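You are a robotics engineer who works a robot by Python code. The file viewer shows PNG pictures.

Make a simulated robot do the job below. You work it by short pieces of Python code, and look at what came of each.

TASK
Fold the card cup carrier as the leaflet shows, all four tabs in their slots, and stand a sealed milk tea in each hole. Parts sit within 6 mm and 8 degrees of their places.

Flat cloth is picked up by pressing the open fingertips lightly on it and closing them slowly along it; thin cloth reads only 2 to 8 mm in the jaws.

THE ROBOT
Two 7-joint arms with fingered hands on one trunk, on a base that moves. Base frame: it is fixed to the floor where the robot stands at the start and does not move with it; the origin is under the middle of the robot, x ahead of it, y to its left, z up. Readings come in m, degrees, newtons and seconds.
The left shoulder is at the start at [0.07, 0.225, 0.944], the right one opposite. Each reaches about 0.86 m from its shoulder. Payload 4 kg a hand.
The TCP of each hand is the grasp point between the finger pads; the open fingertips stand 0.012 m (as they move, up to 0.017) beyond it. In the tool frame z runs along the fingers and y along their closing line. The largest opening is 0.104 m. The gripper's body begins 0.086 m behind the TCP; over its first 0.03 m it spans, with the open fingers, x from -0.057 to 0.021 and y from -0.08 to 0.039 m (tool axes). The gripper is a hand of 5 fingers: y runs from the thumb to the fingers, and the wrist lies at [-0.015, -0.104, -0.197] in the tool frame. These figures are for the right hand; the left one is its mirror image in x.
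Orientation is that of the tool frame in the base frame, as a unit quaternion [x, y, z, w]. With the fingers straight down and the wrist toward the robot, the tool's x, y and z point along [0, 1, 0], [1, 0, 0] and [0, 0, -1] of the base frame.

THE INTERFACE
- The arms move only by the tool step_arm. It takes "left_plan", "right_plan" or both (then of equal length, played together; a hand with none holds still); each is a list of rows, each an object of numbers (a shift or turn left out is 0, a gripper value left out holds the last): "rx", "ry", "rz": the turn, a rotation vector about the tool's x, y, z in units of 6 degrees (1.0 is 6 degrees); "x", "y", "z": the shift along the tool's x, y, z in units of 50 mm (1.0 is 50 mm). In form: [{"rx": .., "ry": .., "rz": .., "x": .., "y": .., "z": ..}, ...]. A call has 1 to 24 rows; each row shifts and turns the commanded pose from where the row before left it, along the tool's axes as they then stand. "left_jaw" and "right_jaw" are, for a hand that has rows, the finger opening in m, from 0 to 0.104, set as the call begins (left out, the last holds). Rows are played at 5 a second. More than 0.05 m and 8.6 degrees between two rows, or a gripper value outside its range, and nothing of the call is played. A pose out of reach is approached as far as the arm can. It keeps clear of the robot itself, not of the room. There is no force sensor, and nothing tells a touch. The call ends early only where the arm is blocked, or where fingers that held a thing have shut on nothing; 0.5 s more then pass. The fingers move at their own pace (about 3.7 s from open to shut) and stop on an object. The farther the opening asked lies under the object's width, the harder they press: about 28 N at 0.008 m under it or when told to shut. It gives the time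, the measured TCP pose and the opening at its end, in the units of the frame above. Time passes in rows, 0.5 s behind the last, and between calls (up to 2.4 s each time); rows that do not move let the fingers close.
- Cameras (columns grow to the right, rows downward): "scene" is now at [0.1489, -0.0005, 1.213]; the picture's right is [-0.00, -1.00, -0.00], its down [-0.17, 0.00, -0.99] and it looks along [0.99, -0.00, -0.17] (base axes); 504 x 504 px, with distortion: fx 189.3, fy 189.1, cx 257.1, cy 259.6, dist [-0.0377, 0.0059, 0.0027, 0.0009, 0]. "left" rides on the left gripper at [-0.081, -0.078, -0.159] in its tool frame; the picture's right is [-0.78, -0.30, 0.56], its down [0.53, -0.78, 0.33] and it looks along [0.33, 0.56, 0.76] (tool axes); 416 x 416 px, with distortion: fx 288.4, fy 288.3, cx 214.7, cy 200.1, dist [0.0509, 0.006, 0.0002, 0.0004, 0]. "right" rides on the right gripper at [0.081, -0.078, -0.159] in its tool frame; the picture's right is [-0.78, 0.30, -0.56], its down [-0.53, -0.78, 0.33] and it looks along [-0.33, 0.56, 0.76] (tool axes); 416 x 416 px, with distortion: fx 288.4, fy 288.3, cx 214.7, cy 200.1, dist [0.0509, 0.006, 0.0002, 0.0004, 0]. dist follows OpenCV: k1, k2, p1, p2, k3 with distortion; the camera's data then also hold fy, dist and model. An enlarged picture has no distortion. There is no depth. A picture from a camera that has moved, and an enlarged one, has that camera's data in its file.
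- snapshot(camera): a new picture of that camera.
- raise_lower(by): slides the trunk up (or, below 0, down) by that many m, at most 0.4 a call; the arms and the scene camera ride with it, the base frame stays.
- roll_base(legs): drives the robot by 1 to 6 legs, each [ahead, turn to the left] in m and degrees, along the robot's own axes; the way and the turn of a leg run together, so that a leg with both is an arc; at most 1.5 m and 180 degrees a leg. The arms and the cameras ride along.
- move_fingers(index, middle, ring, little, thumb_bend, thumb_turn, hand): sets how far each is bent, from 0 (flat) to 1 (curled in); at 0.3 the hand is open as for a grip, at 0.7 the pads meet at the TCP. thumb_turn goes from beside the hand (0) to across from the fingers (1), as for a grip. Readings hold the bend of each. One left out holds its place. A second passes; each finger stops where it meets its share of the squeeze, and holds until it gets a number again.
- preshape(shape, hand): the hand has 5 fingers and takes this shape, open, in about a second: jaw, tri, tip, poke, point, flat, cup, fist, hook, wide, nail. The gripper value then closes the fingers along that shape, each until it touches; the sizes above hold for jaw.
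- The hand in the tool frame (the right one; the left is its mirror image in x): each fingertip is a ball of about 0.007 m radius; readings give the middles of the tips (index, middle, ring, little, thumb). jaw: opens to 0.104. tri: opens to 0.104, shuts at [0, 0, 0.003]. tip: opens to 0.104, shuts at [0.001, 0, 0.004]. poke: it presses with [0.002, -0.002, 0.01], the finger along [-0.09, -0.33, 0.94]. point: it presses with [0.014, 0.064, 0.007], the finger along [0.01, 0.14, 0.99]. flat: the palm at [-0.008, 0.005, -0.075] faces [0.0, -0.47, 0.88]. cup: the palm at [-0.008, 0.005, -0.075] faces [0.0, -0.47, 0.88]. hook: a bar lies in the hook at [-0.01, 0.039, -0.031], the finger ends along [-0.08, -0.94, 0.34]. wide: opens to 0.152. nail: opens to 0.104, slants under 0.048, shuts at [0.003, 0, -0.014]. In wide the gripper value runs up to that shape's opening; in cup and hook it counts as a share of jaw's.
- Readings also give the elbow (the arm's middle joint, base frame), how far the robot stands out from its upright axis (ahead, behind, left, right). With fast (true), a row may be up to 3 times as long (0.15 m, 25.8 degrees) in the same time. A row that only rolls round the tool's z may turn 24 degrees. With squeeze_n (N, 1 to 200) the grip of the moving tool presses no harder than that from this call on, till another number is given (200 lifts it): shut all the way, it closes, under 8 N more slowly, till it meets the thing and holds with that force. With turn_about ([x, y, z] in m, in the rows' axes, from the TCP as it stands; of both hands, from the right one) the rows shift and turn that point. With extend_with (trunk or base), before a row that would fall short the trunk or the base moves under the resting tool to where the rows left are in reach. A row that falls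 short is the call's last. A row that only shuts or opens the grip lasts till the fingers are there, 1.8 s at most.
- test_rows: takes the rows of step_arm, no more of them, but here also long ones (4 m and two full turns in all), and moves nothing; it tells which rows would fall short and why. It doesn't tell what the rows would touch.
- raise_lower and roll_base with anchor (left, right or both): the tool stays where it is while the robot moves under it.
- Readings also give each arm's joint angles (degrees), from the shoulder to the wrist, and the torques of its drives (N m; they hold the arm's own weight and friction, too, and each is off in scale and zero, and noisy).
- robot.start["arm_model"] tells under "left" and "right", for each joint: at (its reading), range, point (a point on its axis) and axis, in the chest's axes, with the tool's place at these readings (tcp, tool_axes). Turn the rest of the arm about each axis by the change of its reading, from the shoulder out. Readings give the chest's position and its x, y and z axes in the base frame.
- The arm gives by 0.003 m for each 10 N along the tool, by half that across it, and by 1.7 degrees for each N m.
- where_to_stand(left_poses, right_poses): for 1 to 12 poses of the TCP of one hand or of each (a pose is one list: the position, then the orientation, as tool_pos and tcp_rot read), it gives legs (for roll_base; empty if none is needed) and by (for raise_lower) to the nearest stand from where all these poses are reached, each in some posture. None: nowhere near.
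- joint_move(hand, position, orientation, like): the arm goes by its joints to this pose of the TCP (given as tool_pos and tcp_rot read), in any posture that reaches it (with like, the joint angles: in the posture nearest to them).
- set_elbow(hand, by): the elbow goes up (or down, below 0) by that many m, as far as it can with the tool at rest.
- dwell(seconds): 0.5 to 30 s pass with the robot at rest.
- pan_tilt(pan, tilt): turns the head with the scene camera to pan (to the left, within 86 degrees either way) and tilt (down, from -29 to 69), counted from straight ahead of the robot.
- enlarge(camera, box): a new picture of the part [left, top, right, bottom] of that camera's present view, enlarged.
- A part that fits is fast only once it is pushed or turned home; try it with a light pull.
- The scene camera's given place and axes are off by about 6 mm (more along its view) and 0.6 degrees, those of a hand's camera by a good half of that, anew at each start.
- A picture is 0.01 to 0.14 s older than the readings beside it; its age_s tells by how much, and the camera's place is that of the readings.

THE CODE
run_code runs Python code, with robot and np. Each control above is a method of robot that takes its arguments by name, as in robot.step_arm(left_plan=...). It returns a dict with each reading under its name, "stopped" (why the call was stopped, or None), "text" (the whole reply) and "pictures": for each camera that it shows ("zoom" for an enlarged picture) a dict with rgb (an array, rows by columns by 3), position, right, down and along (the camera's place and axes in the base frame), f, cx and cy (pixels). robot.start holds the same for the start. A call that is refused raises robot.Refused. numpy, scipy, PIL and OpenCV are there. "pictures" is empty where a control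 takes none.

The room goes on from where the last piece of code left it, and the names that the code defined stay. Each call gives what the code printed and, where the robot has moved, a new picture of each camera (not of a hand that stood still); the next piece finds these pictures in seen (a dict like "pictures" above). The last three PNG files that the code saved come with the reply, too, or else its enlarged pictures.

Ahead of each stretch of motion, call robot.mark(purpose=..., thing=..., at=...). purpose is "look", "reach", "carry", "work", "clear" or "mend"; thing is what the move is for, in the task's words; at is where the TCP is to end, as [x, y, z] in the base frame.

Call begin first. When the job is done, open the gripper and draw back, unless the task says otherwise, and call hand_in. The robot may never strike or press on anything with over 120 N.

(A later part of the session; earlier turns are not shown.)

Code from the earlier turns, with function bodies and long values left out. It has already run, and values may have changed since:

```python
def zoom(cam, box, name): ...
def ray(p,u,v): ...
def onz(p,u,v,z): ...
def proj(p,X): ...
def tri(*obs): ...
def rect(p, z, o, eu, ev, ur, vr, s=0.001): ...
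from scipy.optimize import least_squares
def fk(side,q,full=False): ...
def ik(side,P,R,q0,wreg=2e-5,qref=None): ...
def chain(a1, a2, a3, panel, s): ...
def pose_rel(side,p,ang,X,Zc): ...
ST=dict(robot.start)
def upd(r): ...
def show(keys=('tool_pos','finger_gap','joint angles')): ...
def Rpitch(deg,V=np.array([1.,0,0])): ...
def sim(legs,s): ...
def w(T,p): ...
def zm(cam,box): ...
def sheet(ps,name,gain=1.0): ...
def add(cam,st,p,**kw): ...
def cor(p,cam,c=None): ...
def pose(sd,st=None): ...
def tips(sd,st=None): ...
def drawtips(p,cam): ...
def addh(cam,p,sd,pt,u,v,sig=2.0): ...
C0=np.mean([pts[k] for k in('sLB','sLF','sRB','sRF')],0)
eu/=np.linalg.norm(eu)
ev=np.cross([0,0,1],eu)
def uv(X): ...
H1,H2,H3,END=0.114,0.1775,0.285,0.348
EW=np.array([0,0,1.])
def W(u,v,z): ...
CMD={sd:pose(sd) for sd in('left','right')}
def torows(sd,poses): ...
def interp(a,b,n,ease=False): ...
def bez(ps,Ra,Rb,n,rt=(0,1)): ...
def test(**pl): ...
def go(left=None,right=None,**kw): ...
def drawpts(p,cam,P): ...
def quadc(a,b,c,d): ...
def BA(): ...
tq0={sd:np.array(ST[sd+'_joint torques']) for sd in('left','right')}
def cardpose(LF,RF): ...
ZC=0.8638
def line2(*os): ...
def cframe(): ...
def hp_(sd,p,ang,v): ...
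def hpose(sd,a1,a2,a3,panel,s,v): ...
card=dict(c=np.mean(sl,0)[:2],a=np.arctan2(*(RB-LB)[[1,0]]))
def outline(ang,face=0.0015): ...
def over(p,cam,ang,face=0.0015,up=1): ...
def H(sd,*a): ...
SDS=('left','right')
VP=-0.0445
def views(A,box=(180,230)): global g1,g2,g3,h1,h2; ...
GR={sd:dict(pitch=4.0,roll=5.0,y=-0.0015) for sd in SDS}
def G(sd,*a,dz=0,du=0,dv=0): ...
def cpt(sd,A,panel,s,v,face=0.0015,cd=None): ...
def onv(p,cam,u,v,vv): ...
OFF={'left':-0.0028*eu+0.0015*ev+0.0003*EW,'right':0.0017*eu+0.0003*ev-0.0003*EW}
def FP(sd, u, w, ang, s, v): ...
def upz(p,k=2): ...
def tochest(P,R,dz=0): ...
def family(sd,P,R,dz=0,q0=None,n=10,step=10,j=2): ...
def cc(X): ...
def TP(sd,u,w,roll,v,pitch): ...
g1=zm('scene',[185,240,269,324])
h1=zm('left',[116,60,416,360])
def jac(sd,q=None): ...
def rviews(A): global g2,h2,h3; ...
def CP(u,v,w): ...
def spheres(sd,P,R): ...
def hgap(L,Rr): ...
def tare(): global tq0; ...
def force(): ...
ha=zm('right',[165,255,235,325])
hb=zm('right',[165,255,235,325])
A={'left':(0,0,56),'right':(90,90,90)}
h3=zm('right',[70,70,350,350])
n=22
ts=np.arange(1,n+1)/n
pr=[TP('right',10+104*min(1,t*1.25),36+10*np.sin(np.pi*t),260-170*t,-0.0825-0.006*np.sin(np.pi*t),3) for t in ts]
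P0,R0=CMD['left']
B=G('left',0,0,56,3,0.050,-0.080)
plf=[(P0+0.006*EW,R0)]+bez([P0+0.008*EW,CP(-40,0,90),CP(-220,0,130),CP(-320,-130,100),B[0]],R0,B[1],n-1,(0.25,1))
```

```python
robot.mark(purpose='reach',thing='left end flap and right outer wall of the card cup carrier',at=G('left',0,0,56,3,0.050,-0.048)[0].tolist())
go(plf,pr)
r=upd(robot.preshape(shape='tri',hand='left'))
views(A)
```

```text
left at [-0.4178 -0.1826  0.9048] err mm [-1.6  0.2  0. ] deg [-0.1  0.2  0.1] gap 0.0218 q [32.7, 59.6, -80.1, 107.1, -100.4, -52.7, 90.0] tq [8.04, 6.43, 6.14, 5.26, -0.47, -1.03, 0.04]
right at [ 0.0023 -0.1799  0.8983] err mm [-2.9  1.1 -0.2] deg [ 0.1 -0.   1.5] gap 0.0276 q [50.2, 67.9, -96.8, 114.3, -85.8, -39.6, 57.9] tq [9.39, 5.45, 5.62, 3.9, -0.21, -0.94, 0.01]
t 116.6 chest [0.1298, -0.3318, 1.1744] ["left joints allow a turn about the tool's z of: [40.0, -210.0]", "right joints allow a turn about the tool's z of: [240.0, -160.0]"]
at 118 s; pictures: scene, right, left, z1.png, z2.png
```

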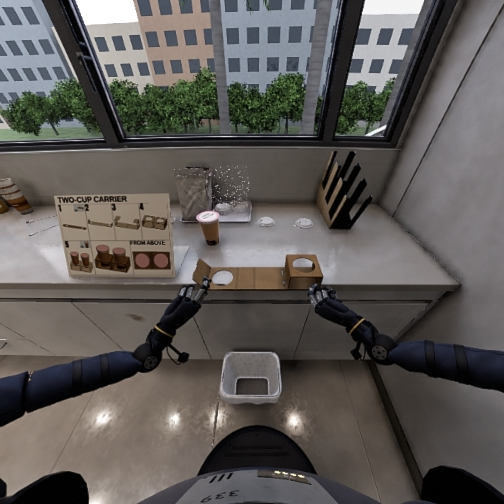

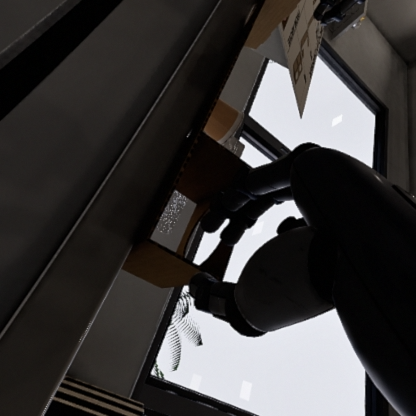

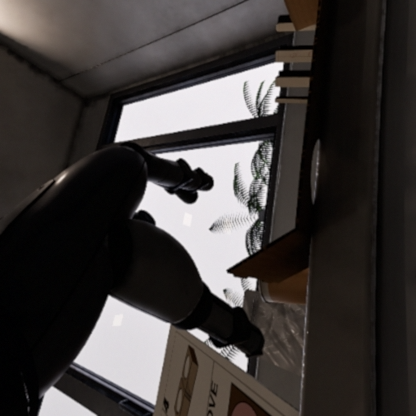

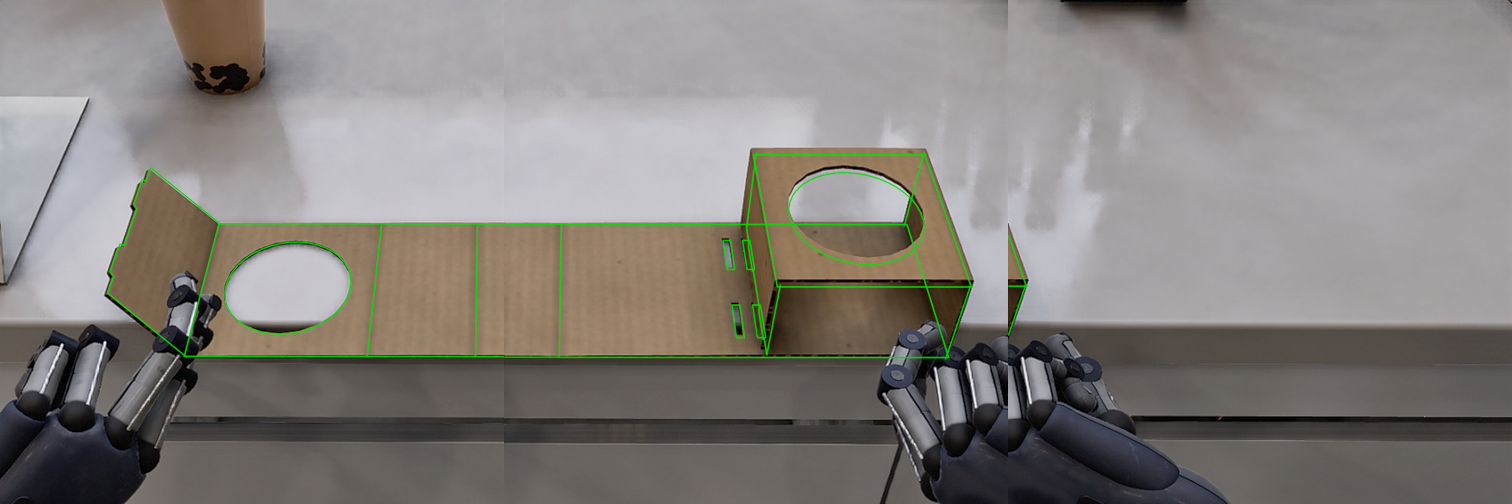

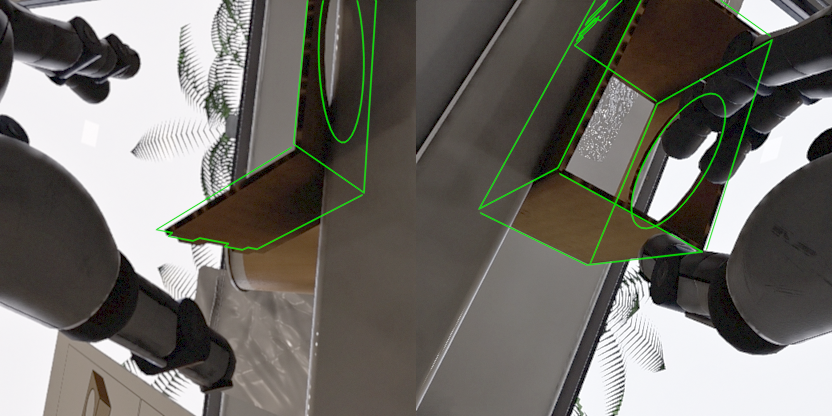

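```python
CMD['right']=(pose('right')[0]-OFF['right'],pose('right')[1]);OFF['left']=-0.0022*eu+0.0007*ev+0.0003*EW
SL=0.048;VL=-0.047
go(interp(CMD['left'],G('left',0,0,56,3,SL,VL),7,True),interp(CMD['right'],TP('right',112.5,34,89,VP,3),7,True),left_jaw=0.028)
go(**{sd:[CMD[sd]] for sd in SDS},left_jaw=0,right_jaw=0,squeeze_n=22);tare()
robot.mark(purpose='work',thing='crease the left end flap of the card cup carrier',at=G('left',0,0,137,3,SL,VL)[0].tolist())
plf=[G('left',0,0,a,3,SL,VL,dz=-0.001) for a in np.linspace(60,137,12)]
r=test(left=plf)
if 'every row' in r['text']:
    go(plf);force()
def lviews(A,face=0.0015):
    global g1,h1
    g1=zm('scene',[185,240,255,310]);h1=zm('left',[130,120,370,360])
    sheet([over(upz(g1),'scene',A,face),over(upz(h1),'left',A,-0.0015)],'z1.png',1.6)
lviews({'left':(0,0,137),'right':(90,90,90)},-0.0015)
```

```text
left at [-0.4174 -0.1481  0.9017] err mm [-1.5  0.8 -1.4] deg [-0.1  0.   0.1] gap 0.0291 q [35.6, 56.4, -79.1, 101.4, -100.8, -50.1, 93.5] tq [8.57, 5.74, 6.69, 5.08, -0.42, -1.19, 0.05]
right at [ 0.005  -0.1429  0.8952] err mm [ 1.5  0.1 -1.3] deg [0.1 0.4 0.3] gap 0.0276 q [52.2, 64.8, -95.0, 108.3, -86.6, -36.1, 62.2] tq [9.7, 5.5, 6.12, 3.31, -0.18, -1.09, -0.01]
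t 119.6 chest [0.13, -0.3319, 1.1744] ["left joints allow a turn about the tool's z of: [40.0, -200.0]", "right joints allow a turn about the tool's z of: [240.0, -170.0]"]
left at [-0.4175 -0.1482  0.9017] err mm [-1.6  0.7 -1.4] deg [-0.1  0.   0.1] gap 0.0001 q [35.6, 56.4, -79.1, 101.4, -100.8, -50.0, 93.5] tq [9.37, 5.47, 6.64, 4.75, -0.54, -1.07, 0.13]
right at [ 0.0053 -0.1428  0.8951] err mm [ 1.8  0.2 -1.4] deg [0.1 0.4 0.3] gap 0.0004 q [52.3, 64.8, -95.1, 108.3, -86.8, -36.0, 62.3] tq [10.28, 5.03, 6.06, 3.19, -0.26, -0.99, 0.12]
t 121.6 chest [0.13, -0.3319, 1.1744] ["left joints allow a turn about the tool's z of: [40.0, -200.0]", "right joints allow a turn about the tool's z of: [240.0, -170.0]"]
every row is in reach
left fingertips at the last pose, as now bent (base frame): [[0.689, -0.142, 0.882], [0.691, -0.158, 0.897], [0.626, -0.167, 0.912], [0.621, -0.175, 0.919], [0.689, -0.141, 0.898]]
left at [-0.3562 -0.1479  0.8921] err mm [-2.   0.7 -0.4] deg [-0.  -0.   0.5] gap 0.0001 q [70.6, 49.9, -107.6, 118.6, -14.3, -46.8, -35.1] tq [11.12, 0.4, 7.32, 4.43, -0.71, 0.02, 0.17]
t 124.5 chest [0.1309, -0.3321, 1.1741] ["left joints allow a turn about the tool's z of: [120.0, -220.0]"]
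left F [ -8.5 -10.    4.3] tcp [-248.3  -47.    29.6] [[-0.0046, 0.0049, 0.0022], [0.0084, 0.0056, 0.0041]] [0.0003, -0.0068, 0.0025]
right F [ 2.  -0.6 -0.1] tcp [114.2 -44.7  32.9] [[0.008, 0.0043, 0.0025], [-0.0074, 0.0032, 0.0029]] [0.0005, -0.0085, 0.0022]
at 125 s; pictures: scene, right, left, z1.png
```

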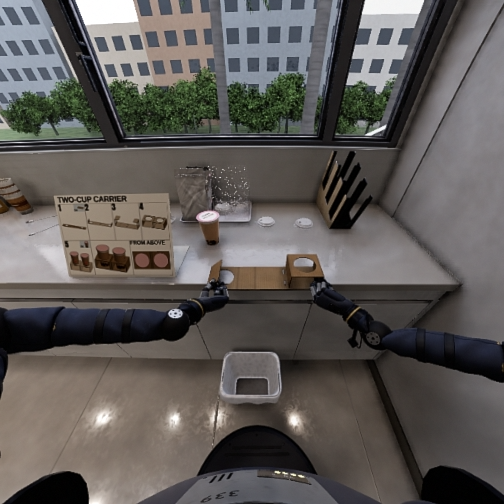

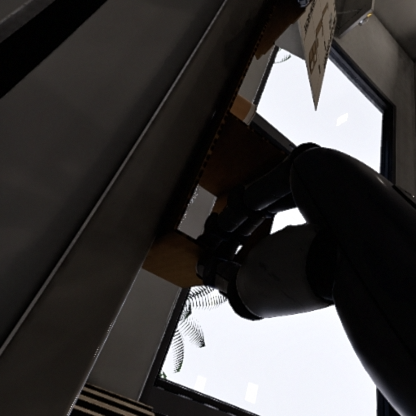

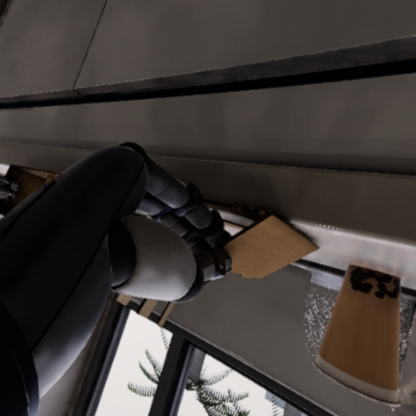

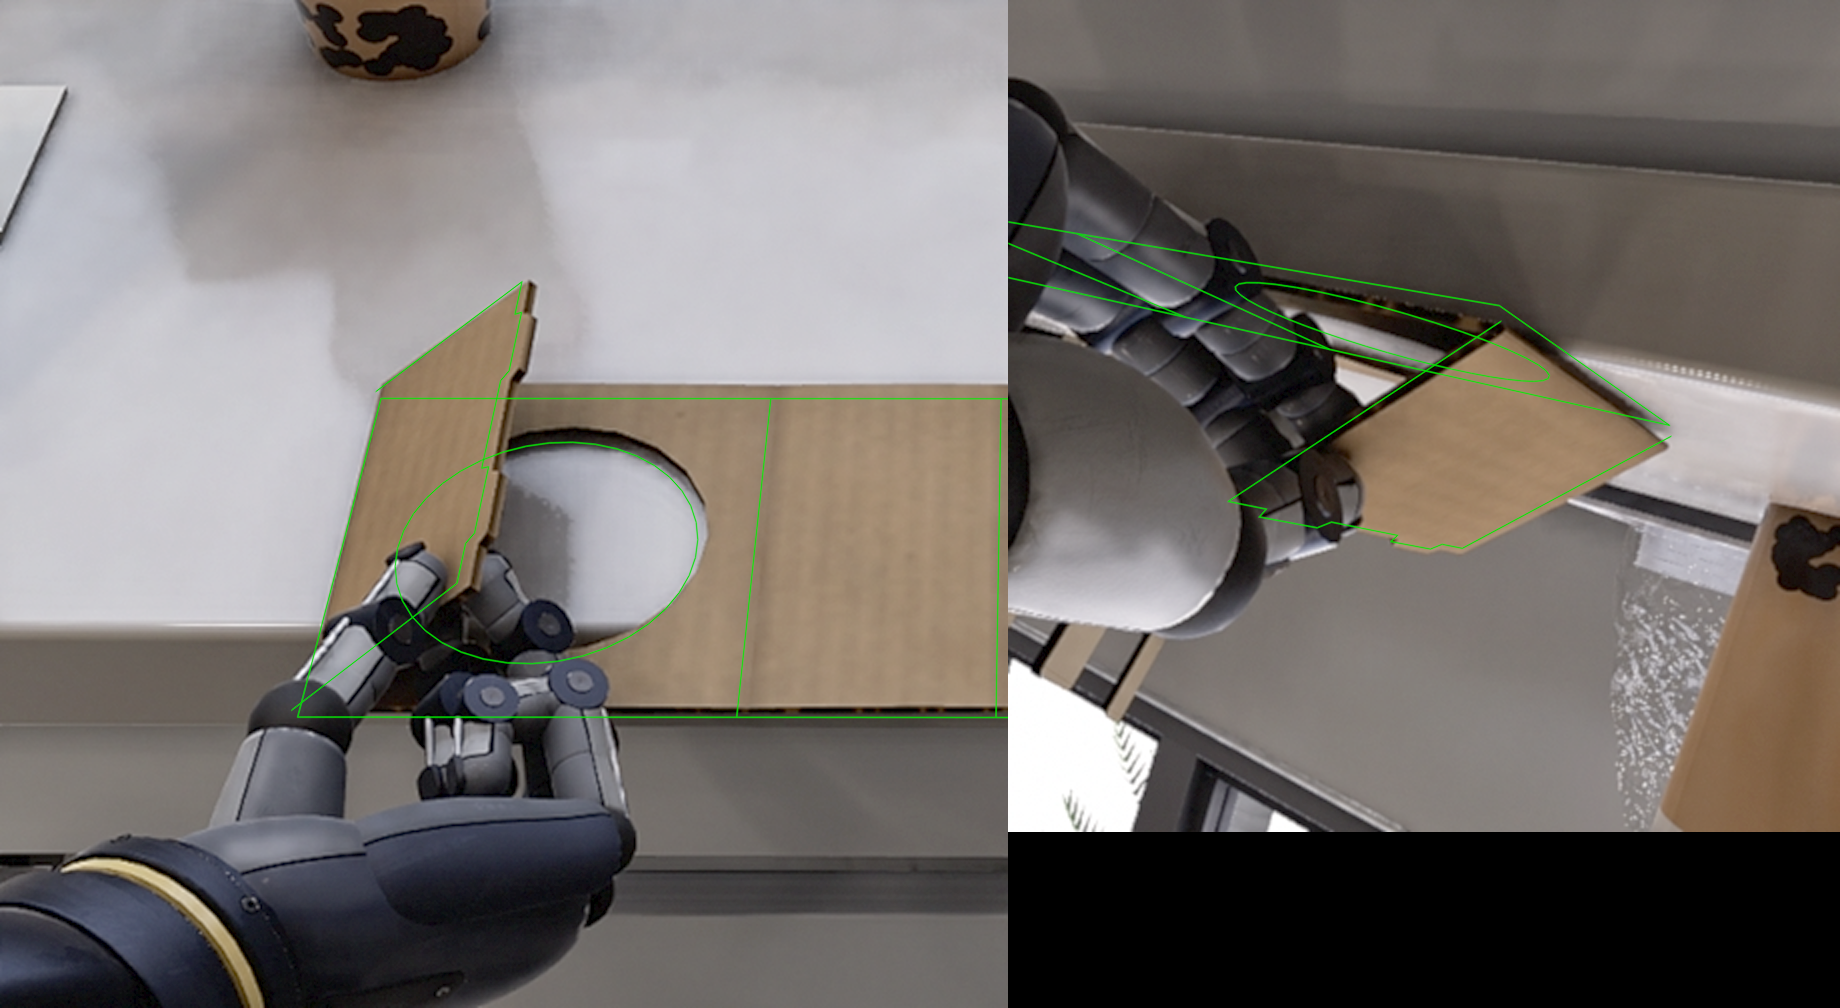

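```python
go([G('left',0,0,a,3,SL,VL) for a in np.linspace(131,86,7)])
go([CMD['left']],left_jaw=0.03)
lviews({'left':(0,0,86),'right':(90,90,90)})
```

```text
left at [-0.3943 -0.1497  0.9102] err mm [-2.2 -0.9 -0. ] deg [-0.2 -0.2 -0.2] gap 0.0001 q [36.8, 59.2, -73.9, 111.1, -81.3, -28.1, 51.4] tq [8.38, 4.75, 7.05, 5.21, -0.47, -0.96, 0.14]
t 126.4 chest [0.1309, -0.3317, 1.1739] ["left joints allow a turn about the tool's z of: [180.0, -210.0]"]
left at [-0.394  -0.1497  0.9101] err mm [-1.9 -0.8 -0.1] deg [-0.2 -0.1 -0.2] gap 0.0282 q [36.8, 59.1, -74.0, 111.2, -81.0, -28.3, 51.1] tq [8.6, 5.16, 7.43, 4.67, -0.47, -0.99, 0.12]
t 128.1 chest [0.131, -0.3318, 1.1738] ["left joints allow a turn about the tool's z of: [180.0, -210.0]"]
at 128 s; pictures: scene, left, z1.png
```

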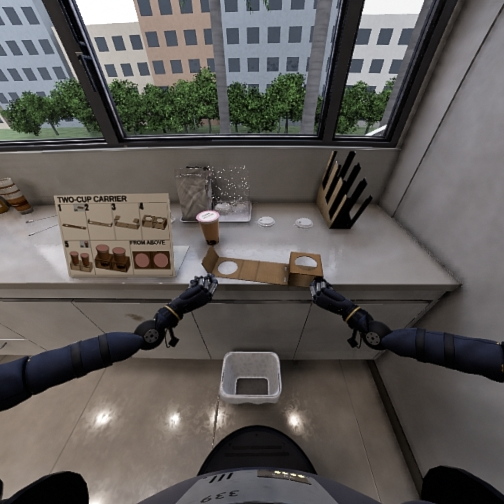

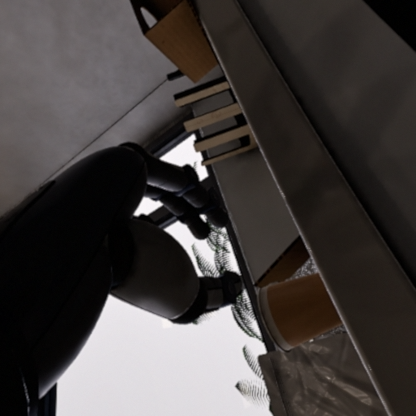

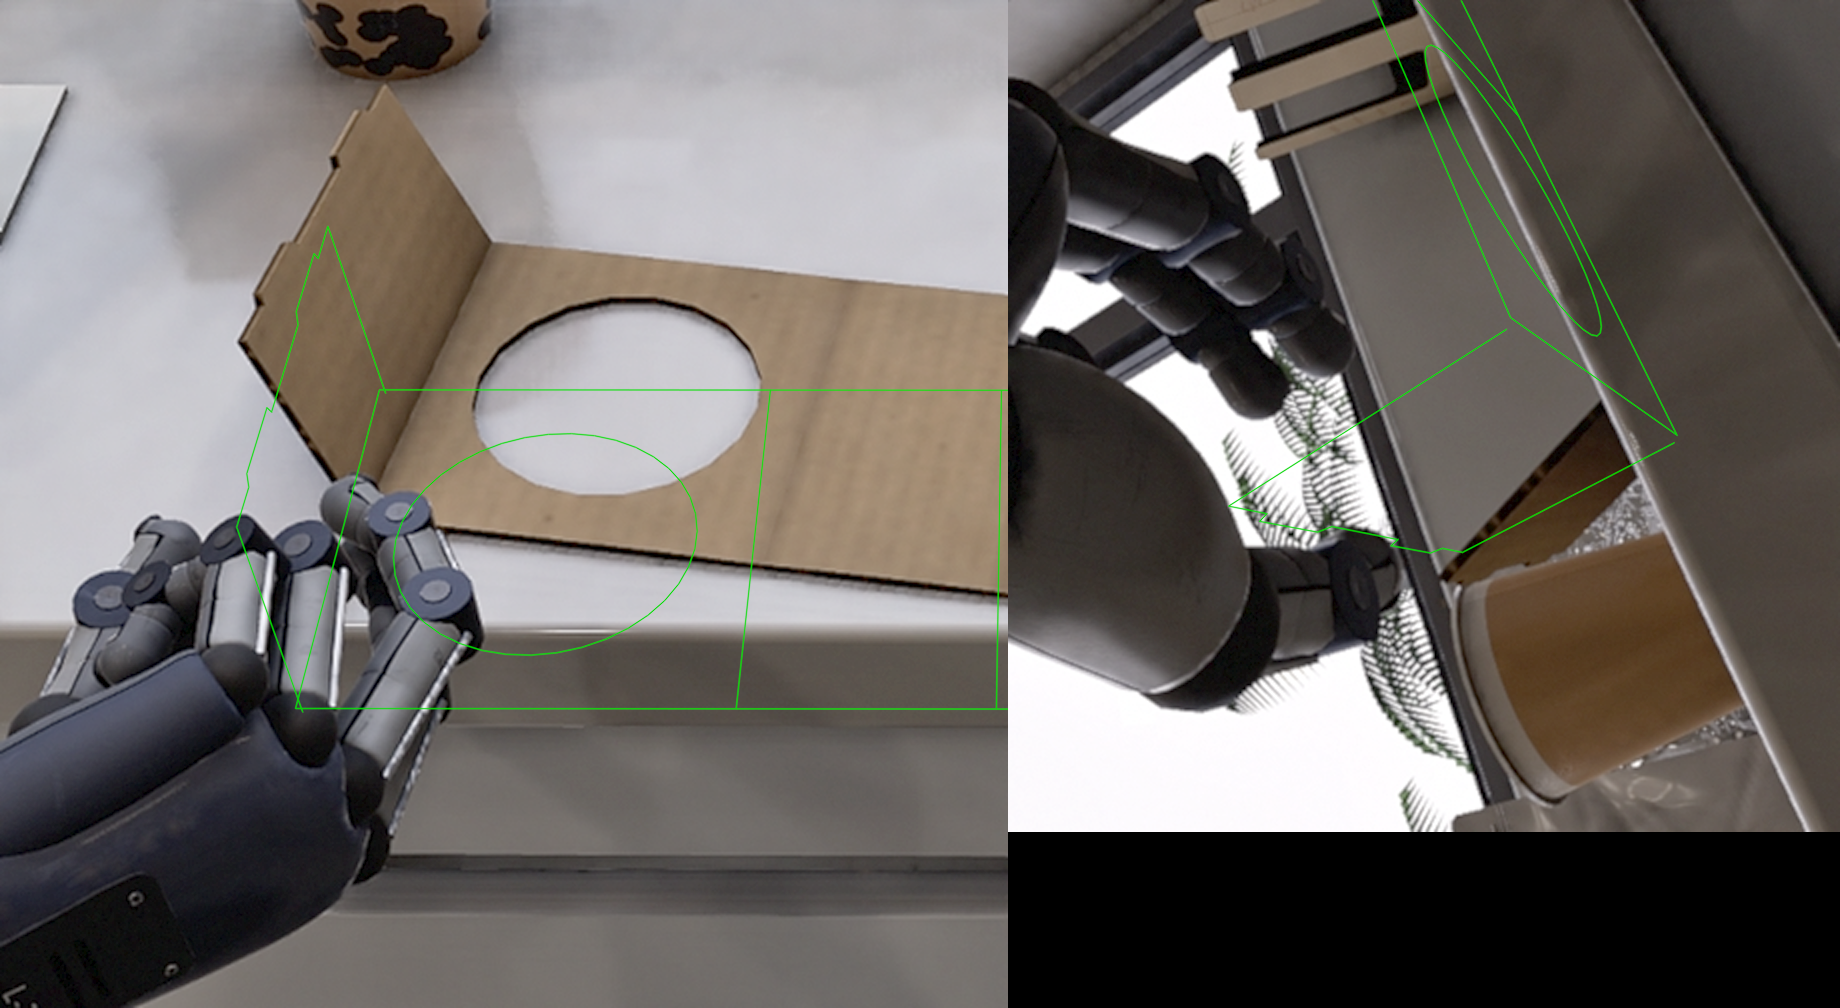

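```python
print(ST['right_fingertips'],ST['right_finger_gap'],cc(pose('right')[0]))
g2=zm('scene',[266,236,336,306]);h2=zm('right',[100,120,340,360]);sheet([upz(g2),upz(h2)],'z1.png',1.8)
G1=cor(upz(g1),'scene');print(uv(onz(G1,492,242,ZC)),uv(onz(G1,1000,294,ZC)),uv(onz(G1,440,526,ZC)),uv(onz(G1,1000,591,ZC)))
```

```text
[[0.0092, 0.0041, 0.0042], [-0.0074, 0.0032, 0.0029], [-0.0248, -0.0042, -0.0659], [-0.036, -0.006, -0.0701], [0.0005, -0.0085, 0.0022]] 0.0002 [113.7 -44.1  33.1]
[-0.3722  0.0172  0.8638] [-0.2234 -0.0046  0.8638] [-0.368  -0.0961  0.8638] [-0.2215 -0.1178  0.8638]
at 128 s; pictures: z1.png
```

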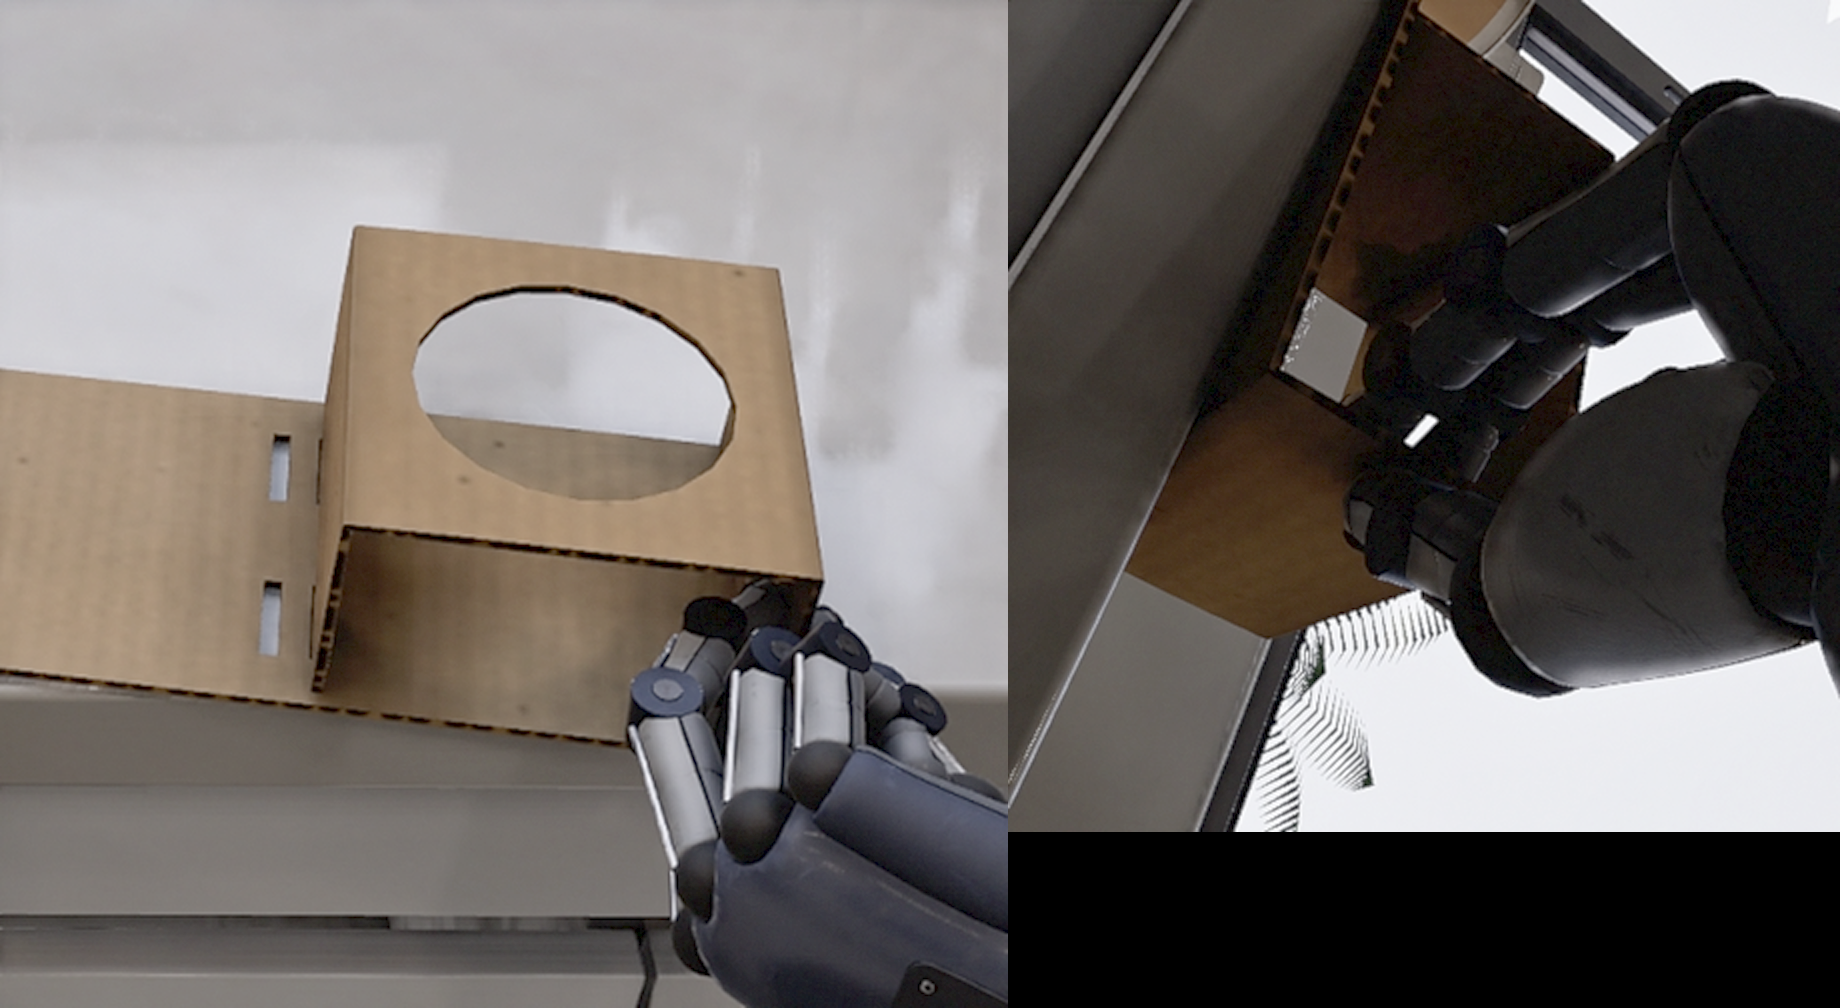

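```python
card0=dict(card)
def fitc(obs,x0,mk):
    def f(x):
        cd,A=mk(x);return np.concatenate([proj(cor(p,cam),cpt(sd,A[sd],pn,s,v,face,cd))[0]-uvp for p,cam,sd,pn,s,v,face,uvp in obs])
    s=least_squares(f,x0,x_scale=[0.001 if abs(a)<1 else 1 for a in x0]);print(s.x,s.fun.round(1));return mk(s.x)
a_,b_=upz(g1),upz(g2);L3=END-H3
cd,A=fitc([(a_,'scene','left',2,.1065,.056,.0015,(492,242)),(a_,'scene','left',3,L3,.0532,.0015,(389,85)),(a_,'scene','left',3,L3,-.0532,.0015,(246,341)),
 (b_,'scene','left',0,.0063,.028,.0015,(281,468)),(b_,'scene','left',0,.0063,-.028,.0015,(271,619)),(b_,'scene','right',2,-.0015,.056,-.0015,(779,269)),(b_,'scene','right',2,.109,-.056,-.0015,(343,525))],
 [-0.1,-0.08,-0.15,75,90],lambda x:(dict(c=x[:2],a=x[2]),{'left':(0,0,x[3]),'right':(x[4],180-x[4],x[4])}))
print(card0)
```

```text
[-0.099  -0.08   -0.1452 69.9133 90.1474] [ 0.4  1.  -1.5 -1.6  1.1  0.3 -0.7 -0.3  0.7 -0.6  1.6 -1.6 -1.6  2.1]
{'c': array([-0.1082, -0.0996]), 'a': np.float64(0.005399676672237397)}
at 128 s; pictures: none, as the robot has not moved
```

```python
from scipy.optimize import minimize
card=cd
def simpush(k,s0):
    x=np.array([0,0,70.]);mx=139
    for a in range(70,181,10):
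        t=np.radians([a]);B=np.array([H3,0])+s0*np.r_[np.cos(t),np.sin(t)]-0.0085*np.r_[-np.sin(t),np.cos(t)]
        E=lambda x:1e3*(0.5*k*np.sum(np.radians(x-[0,0,mx/2])**2)+0.04*chain(*x,1,.032)[0][1]+0.043*chain(*x,2,.054)[0][1]+0.04*chain(*x,3,.032)[0][1])
        def con(x):
            p,an=chain(*x,3,0);return 1e3*((p-B)@[-np.sin(an),np.cos(an)]-0.0085)
        x=minimize(E,x,constraints=[dict(type='ineq',fun=con)],bounds=[(0,90),(0,90),(0,200)],method='SLSQP').x;mx=max(mx,x[2]);p,an=chain(*x,3,0)
        print(a,x.round(0),round(1e3*(B-p)@[np.cos(an),np.sin(an)]),end=' | ')
    print()
for k in(0.01,0.03,0.1):simpush(k,0.05)
```

```text
70 [ 0.  0. 70.] 50 | 80 [ 0.  0. 80.] 50 | 90 [ 0.  0. 90.] 50 | 100 [  0.   0. 100.] 50 | 110 [  0.   0. 110.] 50 | 120 [  0.   0. 120.] 50 | 130 [  0.   0. 130.] 50 | 140 [  0.   0. 140.] 50 | 150 [  0.   0. 150.] 50 | 160 [  0.   0. 160.] 50 | 170 [  0.   0. 170.] 50 | 180 [  0.   0. 180.] 50 | 
70 [ 0.  0. 70.] 50 | 80 [ 0.  1. 79.] 48 | 90 [ 0.  6. 83.] 39 | 100 [ 0.  6. 96.] 38 | 110 [  0.   0. 110.] 50 | 120 [  0.   0. 120.] 50 | 130 [  0.   0. 130.] 50 | 140 [  0.   0. 140.] 50 | 150 [  0.   0. 150.] 50 | 160 [  0.   0. 160.] 50 | 170 [  0.   0. 170.] 50 | 180 [  0.   0. 180.] 50 | 
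70 [ 0.  0. 70.] 50 | 80 [ 1.  3. 73.] 42 | 90 [ 5.  6. 74.] 25 | 100 [11. 10. 69.] -1 | 110 [18. 12. 59.] -23 | 120 [22. 12. 51.] -36 | 130 [26. 11. 45.] -47 | 140 [28. 10. 40.] -56 | 150 [29.  9. 37.] -63 | 160 [28.  7. 34.] -69 | 170 [27.  5. 32.] -74 | 180 [26.  4. 32.] -77 |
at 128 s; pictures: none, as the robot has not moved
```

```python
simpush(0.05,0.058)
O,U,V=cframe();RDc=Rpitch(90,V)
def PU(a,s):
    t=np.radians(a);u=-(285+s*np.cos(t)+8.5*np.sin(t));w=s*np.sin(t)-8.5*np.cos(t)
    return CP(u-8,-3,w+4)-OFF['left'],RDc
P0,R0=CMD['left'];S=CP(-338,-3,58)
seg=bez([P0,P0-0.02*eu+0.06*EW,CP(-345,-20,125),CP(-342,-3,85),S],R0,RDc,15,(0,0.9))
plf=seg+[PU(a,58) for a in(70,80,90,100,110,120,130)]
T=[np.array([cc(P+R@np.array(t)) for t in ST['left_fingertips']])[[0,1,4]] for P,R in seg];print(np.array(T)[::2].reshape(-1,9))
print('min u of hand',min((spheres('left',P,R)[0]-C0)[:]@eu-spheres('left',P,R)[1] for P,R in plf[-1:]).min(),[ (uv(spheres('left',P,R)[0][2])).round(2) for P,R in seg[::3]])
r=test(left=plf)
```

```text
70 [ 0.  0. 70.] 58 | 80 [ 0.  3. 76.] 53 | 90 [ 1.  8. 80.] 42 | 100 [ 0. 13. 89.] 33 | 110 [  0.   5. 108.] 49 | 120 [  0.   0. 120.] 58 | 130 [  0.   0. 130.] 58 | 140 [  0.   0. 140.] 58 | 150 [  0.   0. 150.] 58 | 160 [  0.   0. 160.] 58 | 170 [  0.   0. 170.] 58 | 180 [  0.   0. 180.] 58 | 
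[[-260.6 -101.    48.2 -264.2  -99.2   65.5 -305.1 -113.3   51.3]
 [-269.4  -93.6   67.7 -276.5  -89.9   83.5 -311.7 -112.3   65.3]
 [-282.9  -76.5   86.3 -293.4  -71.7   99.8 -321.1 -102.    80. ]
 [-298.7  -51.6   98.3 -312.1  -46.6  108.7 -331.2  -83.5   90.1]
 [-313.8  -23.2  100.4 -329.6  -19.   107.4 -339.6  -60.8   92.4]
 [-325.2    2.5   90.2 -342.4    5.    93.6 -343.7  -39.6   84.6]
 [-330.    16.8   70.4 -347.7   17.    70.3 -341.3  -28.1   69.1]
 [-329.    19.5   54.2 -346.7   19.    53.3 -338.6  -25.8   54.3]]
min u of hand -0.43660810133725814 [array([-0.47, -0.36,  0.94]), array([-0.45, -0.34,  1.01]), array([-0.44, -0.29,  1.08]), array([-0.45, -0.22,  1.12]), array([-0.46, -0.15,  1.13])]
every row is in reach
left fingertips at the last pose, as now bent (base frame): [[0.81, -0.146, 0.913], [0.811, -0.129, 0.913], [0.784, -0.111, 0.972], [0.783, -0.098, 0.979], [0.766, -0.134, 0.913]]
at 128 s; pictures: scene
```

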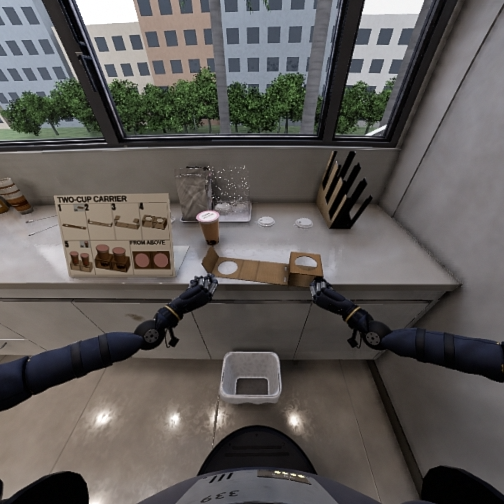

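```python
robot.mark(purpose='work',thing='crease the left end flap of the card cup carrier flat',at=PU(175,45)[0].tolist())
go(plf);tare()
lviews({'left':(0,0,130),'right':(90,90,90)},-0.0015)
```

```text
left at [-0.3581 -0.0465  0.9158] err mm [-1.4 -0.8 -0.3] deg [-0.1  0.1  0.3] gap 0.0287 q [69.5, 31.1, -68.2, 82.3, 47.9, -68.7, 40.0] tq [16.46, 0.74, 7.52, 3.6, -0.35, 0.59, 0.08]
t 133.0 chest [0.1311, -0.332, 1.174] ["left joints allow a turn about the tool's z of: [90.0, -110.0]"]
at 133 s; pictures: scene, left, z1.png
```

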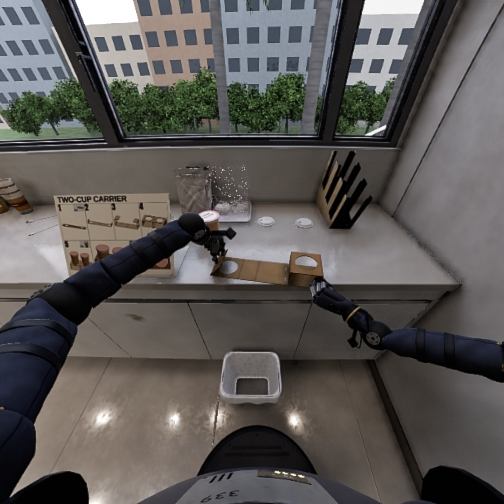

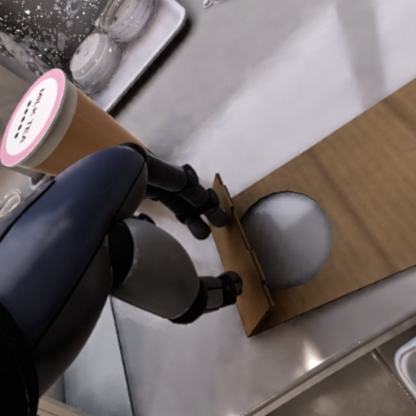

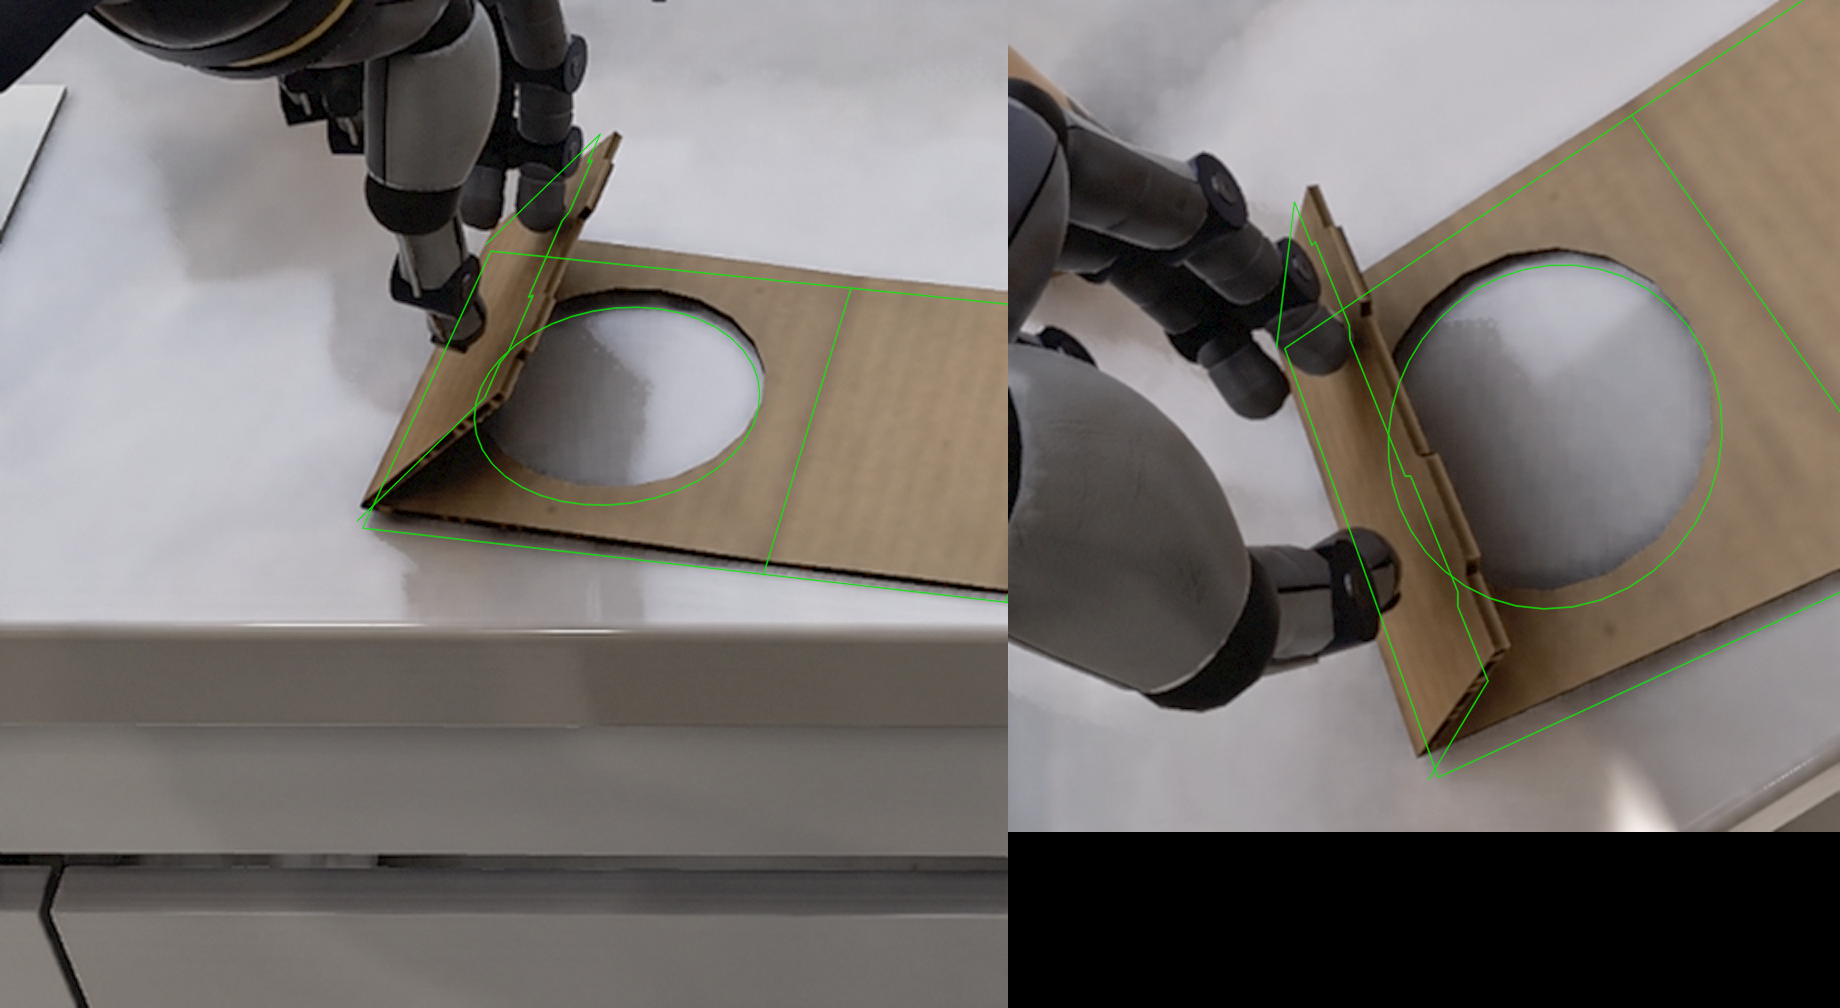

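```python
go([PU(a,s) for a,s in((138,57),(146,56),(154,55),(161,54))]);force()
J=jac('left');dt=-(np.array(ST['left_joint torques'])-tq0['left']);Fz=np.linalg.lstsq(J[:,:3],dt,rcond=None)[0][2]
if Fz<5:
    go([PU(a,s) for a,s in((167,53),(172,53),(175.5,53))]);force()
lviews({'left':(0,0,175),'right':(90,90,90)},-0.0015)
```

```text
left at [-0.3412 -0.0466  0.8918] err mm [-1.8  1.7 -0. ] deg [-0.1  0.1  0.3] gap 0.0273 q [67.4, 28.9, -69.1, 81.2, 45.0, -67.1, 42.0] tq [15.77, 0.8, 7.37, 3.47, -0.47, 0.45, 0.01]
t 134.3 chest [0.1308, -0.332, 1.174] ["left joints allow a turn about the tool's z of: [90.0, -100.0]"]
left F [ 0.5 -0.2  0.8] tcp [-244.4   -2.    29.3] [[-0.0096, 0.0225, 0.0044], [0.0087, 0.022, 0.0047]] [0.0006, -0.0228, 0.0037]
right F [ 0.2 -1.3 -0.2] tcp [111.3 -48.4  31.8] [[0.0092, 0.0041, 0.0042], [-0.0088, 0.0037, 0.0024]] [0.0005, -0.0085, 0.0022]
left at [-0.3384 -0.0466  0.8831] err mm [-2.8  2.2  4.3] deg [-0.5  0.   0.2] gap 0.0283 q [66.3, 28.5, -69.4, 80.8, 43.7, -66.0, 42.6] tq [12.91, -0.32, 5.67, 3.84, 0.01, 0.34, 0.06]
t 135.2 chest [0.1286, -0.3329, 1.174] ["left joints allow a turn about the tool's z of: [90.0, -100.0]"]
left F [-1.5  0.2  5.1] tcp [-241.6   -1.6   20.6] [[-0.0081, 0.0219, 0.0032], [0.0087, 0.022, 0.0047]] [0.0006, -0.0228, 0.0037]
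right F [-0.6  0.  -0.2] tcp [111.1 -48.6  32.2] [[0.0092, 0.0041, 0.0042], [-0.0077, 0.0048, 0.003]] [0.0005, -0.0085, 0.0022]
at 135 s; pictures: scene, left, z1.png
```

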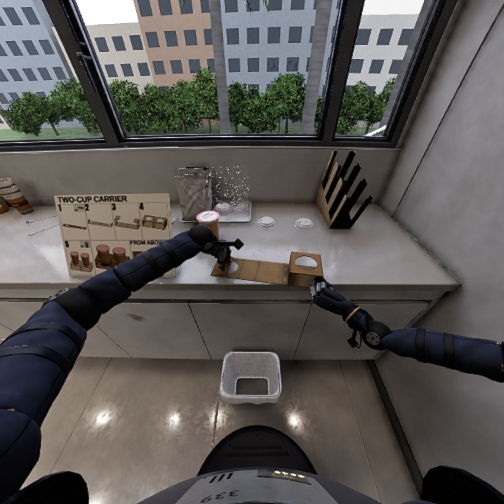

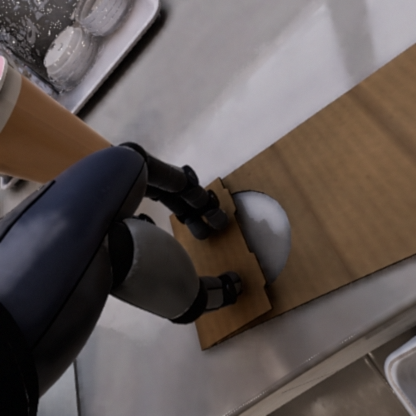

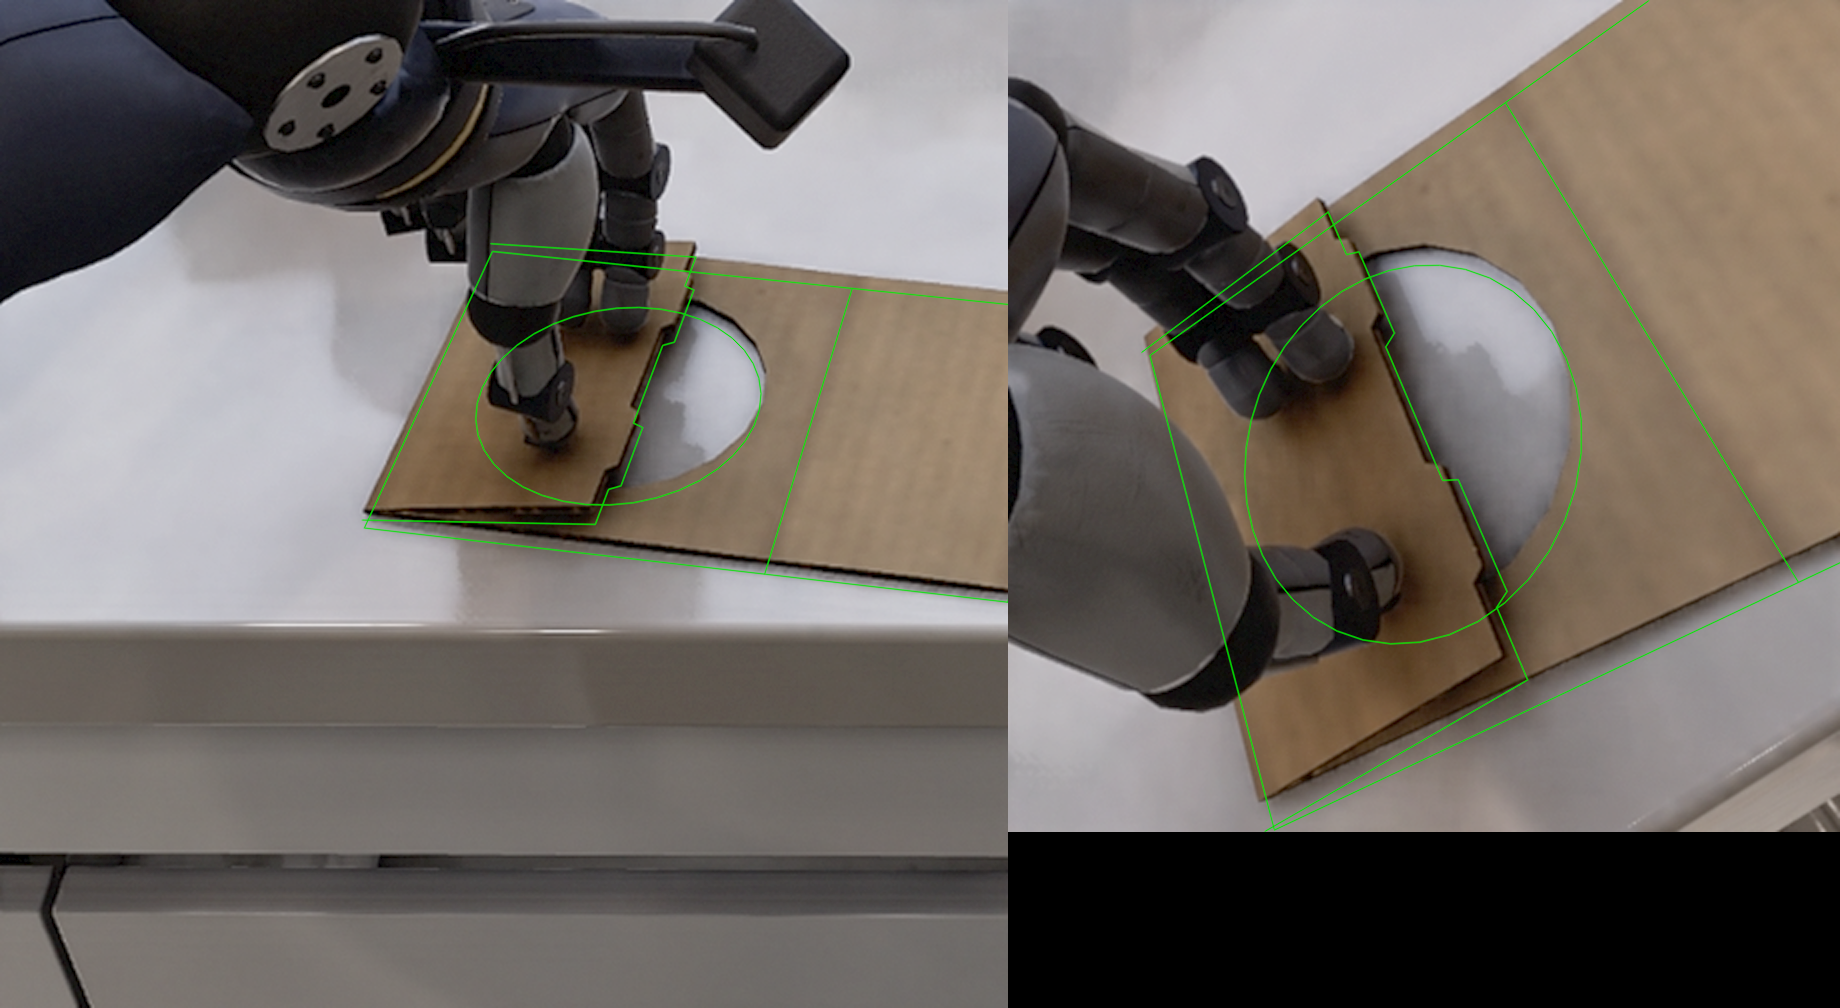

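```python
robot.mark(purpose='clear',thing='left end flap of the card cup carrier',at=CP(-315,-20,100).tolist())
plf=[PU(a,s) for a,s in((165,53),(150,54),(135,55),(120,56),(105,58),(92,60),(80,62))]
plf+=[(CP(-320,-5,74),RDc),(CP(-320,-10,88),RDc),(CP(-315,-20,100),RDc)]
go(plf)
lviews({'left':(0,0,85),'right':(90,90,90)})
```

```text
left at [-0.4149 -0.0539  0.9627] err mm [-1.3  0.3  0.2] deg [-0.1  0.1  0.2] gap 0.0289 q [71.8, 39.0, -64.6, 86.4, 54.2, -71.2, 34.5] tq [17.09, 0.69, 8.03, 2.79, -0.46, 0.43, 0.02]
t 137.7 chest [0.1296, -0.332, 1.1738] ["left joints allow a turn about the tool's z of: [90.0, -120.0]"]
at 138 s; pictures: scene, left, z1.png
```

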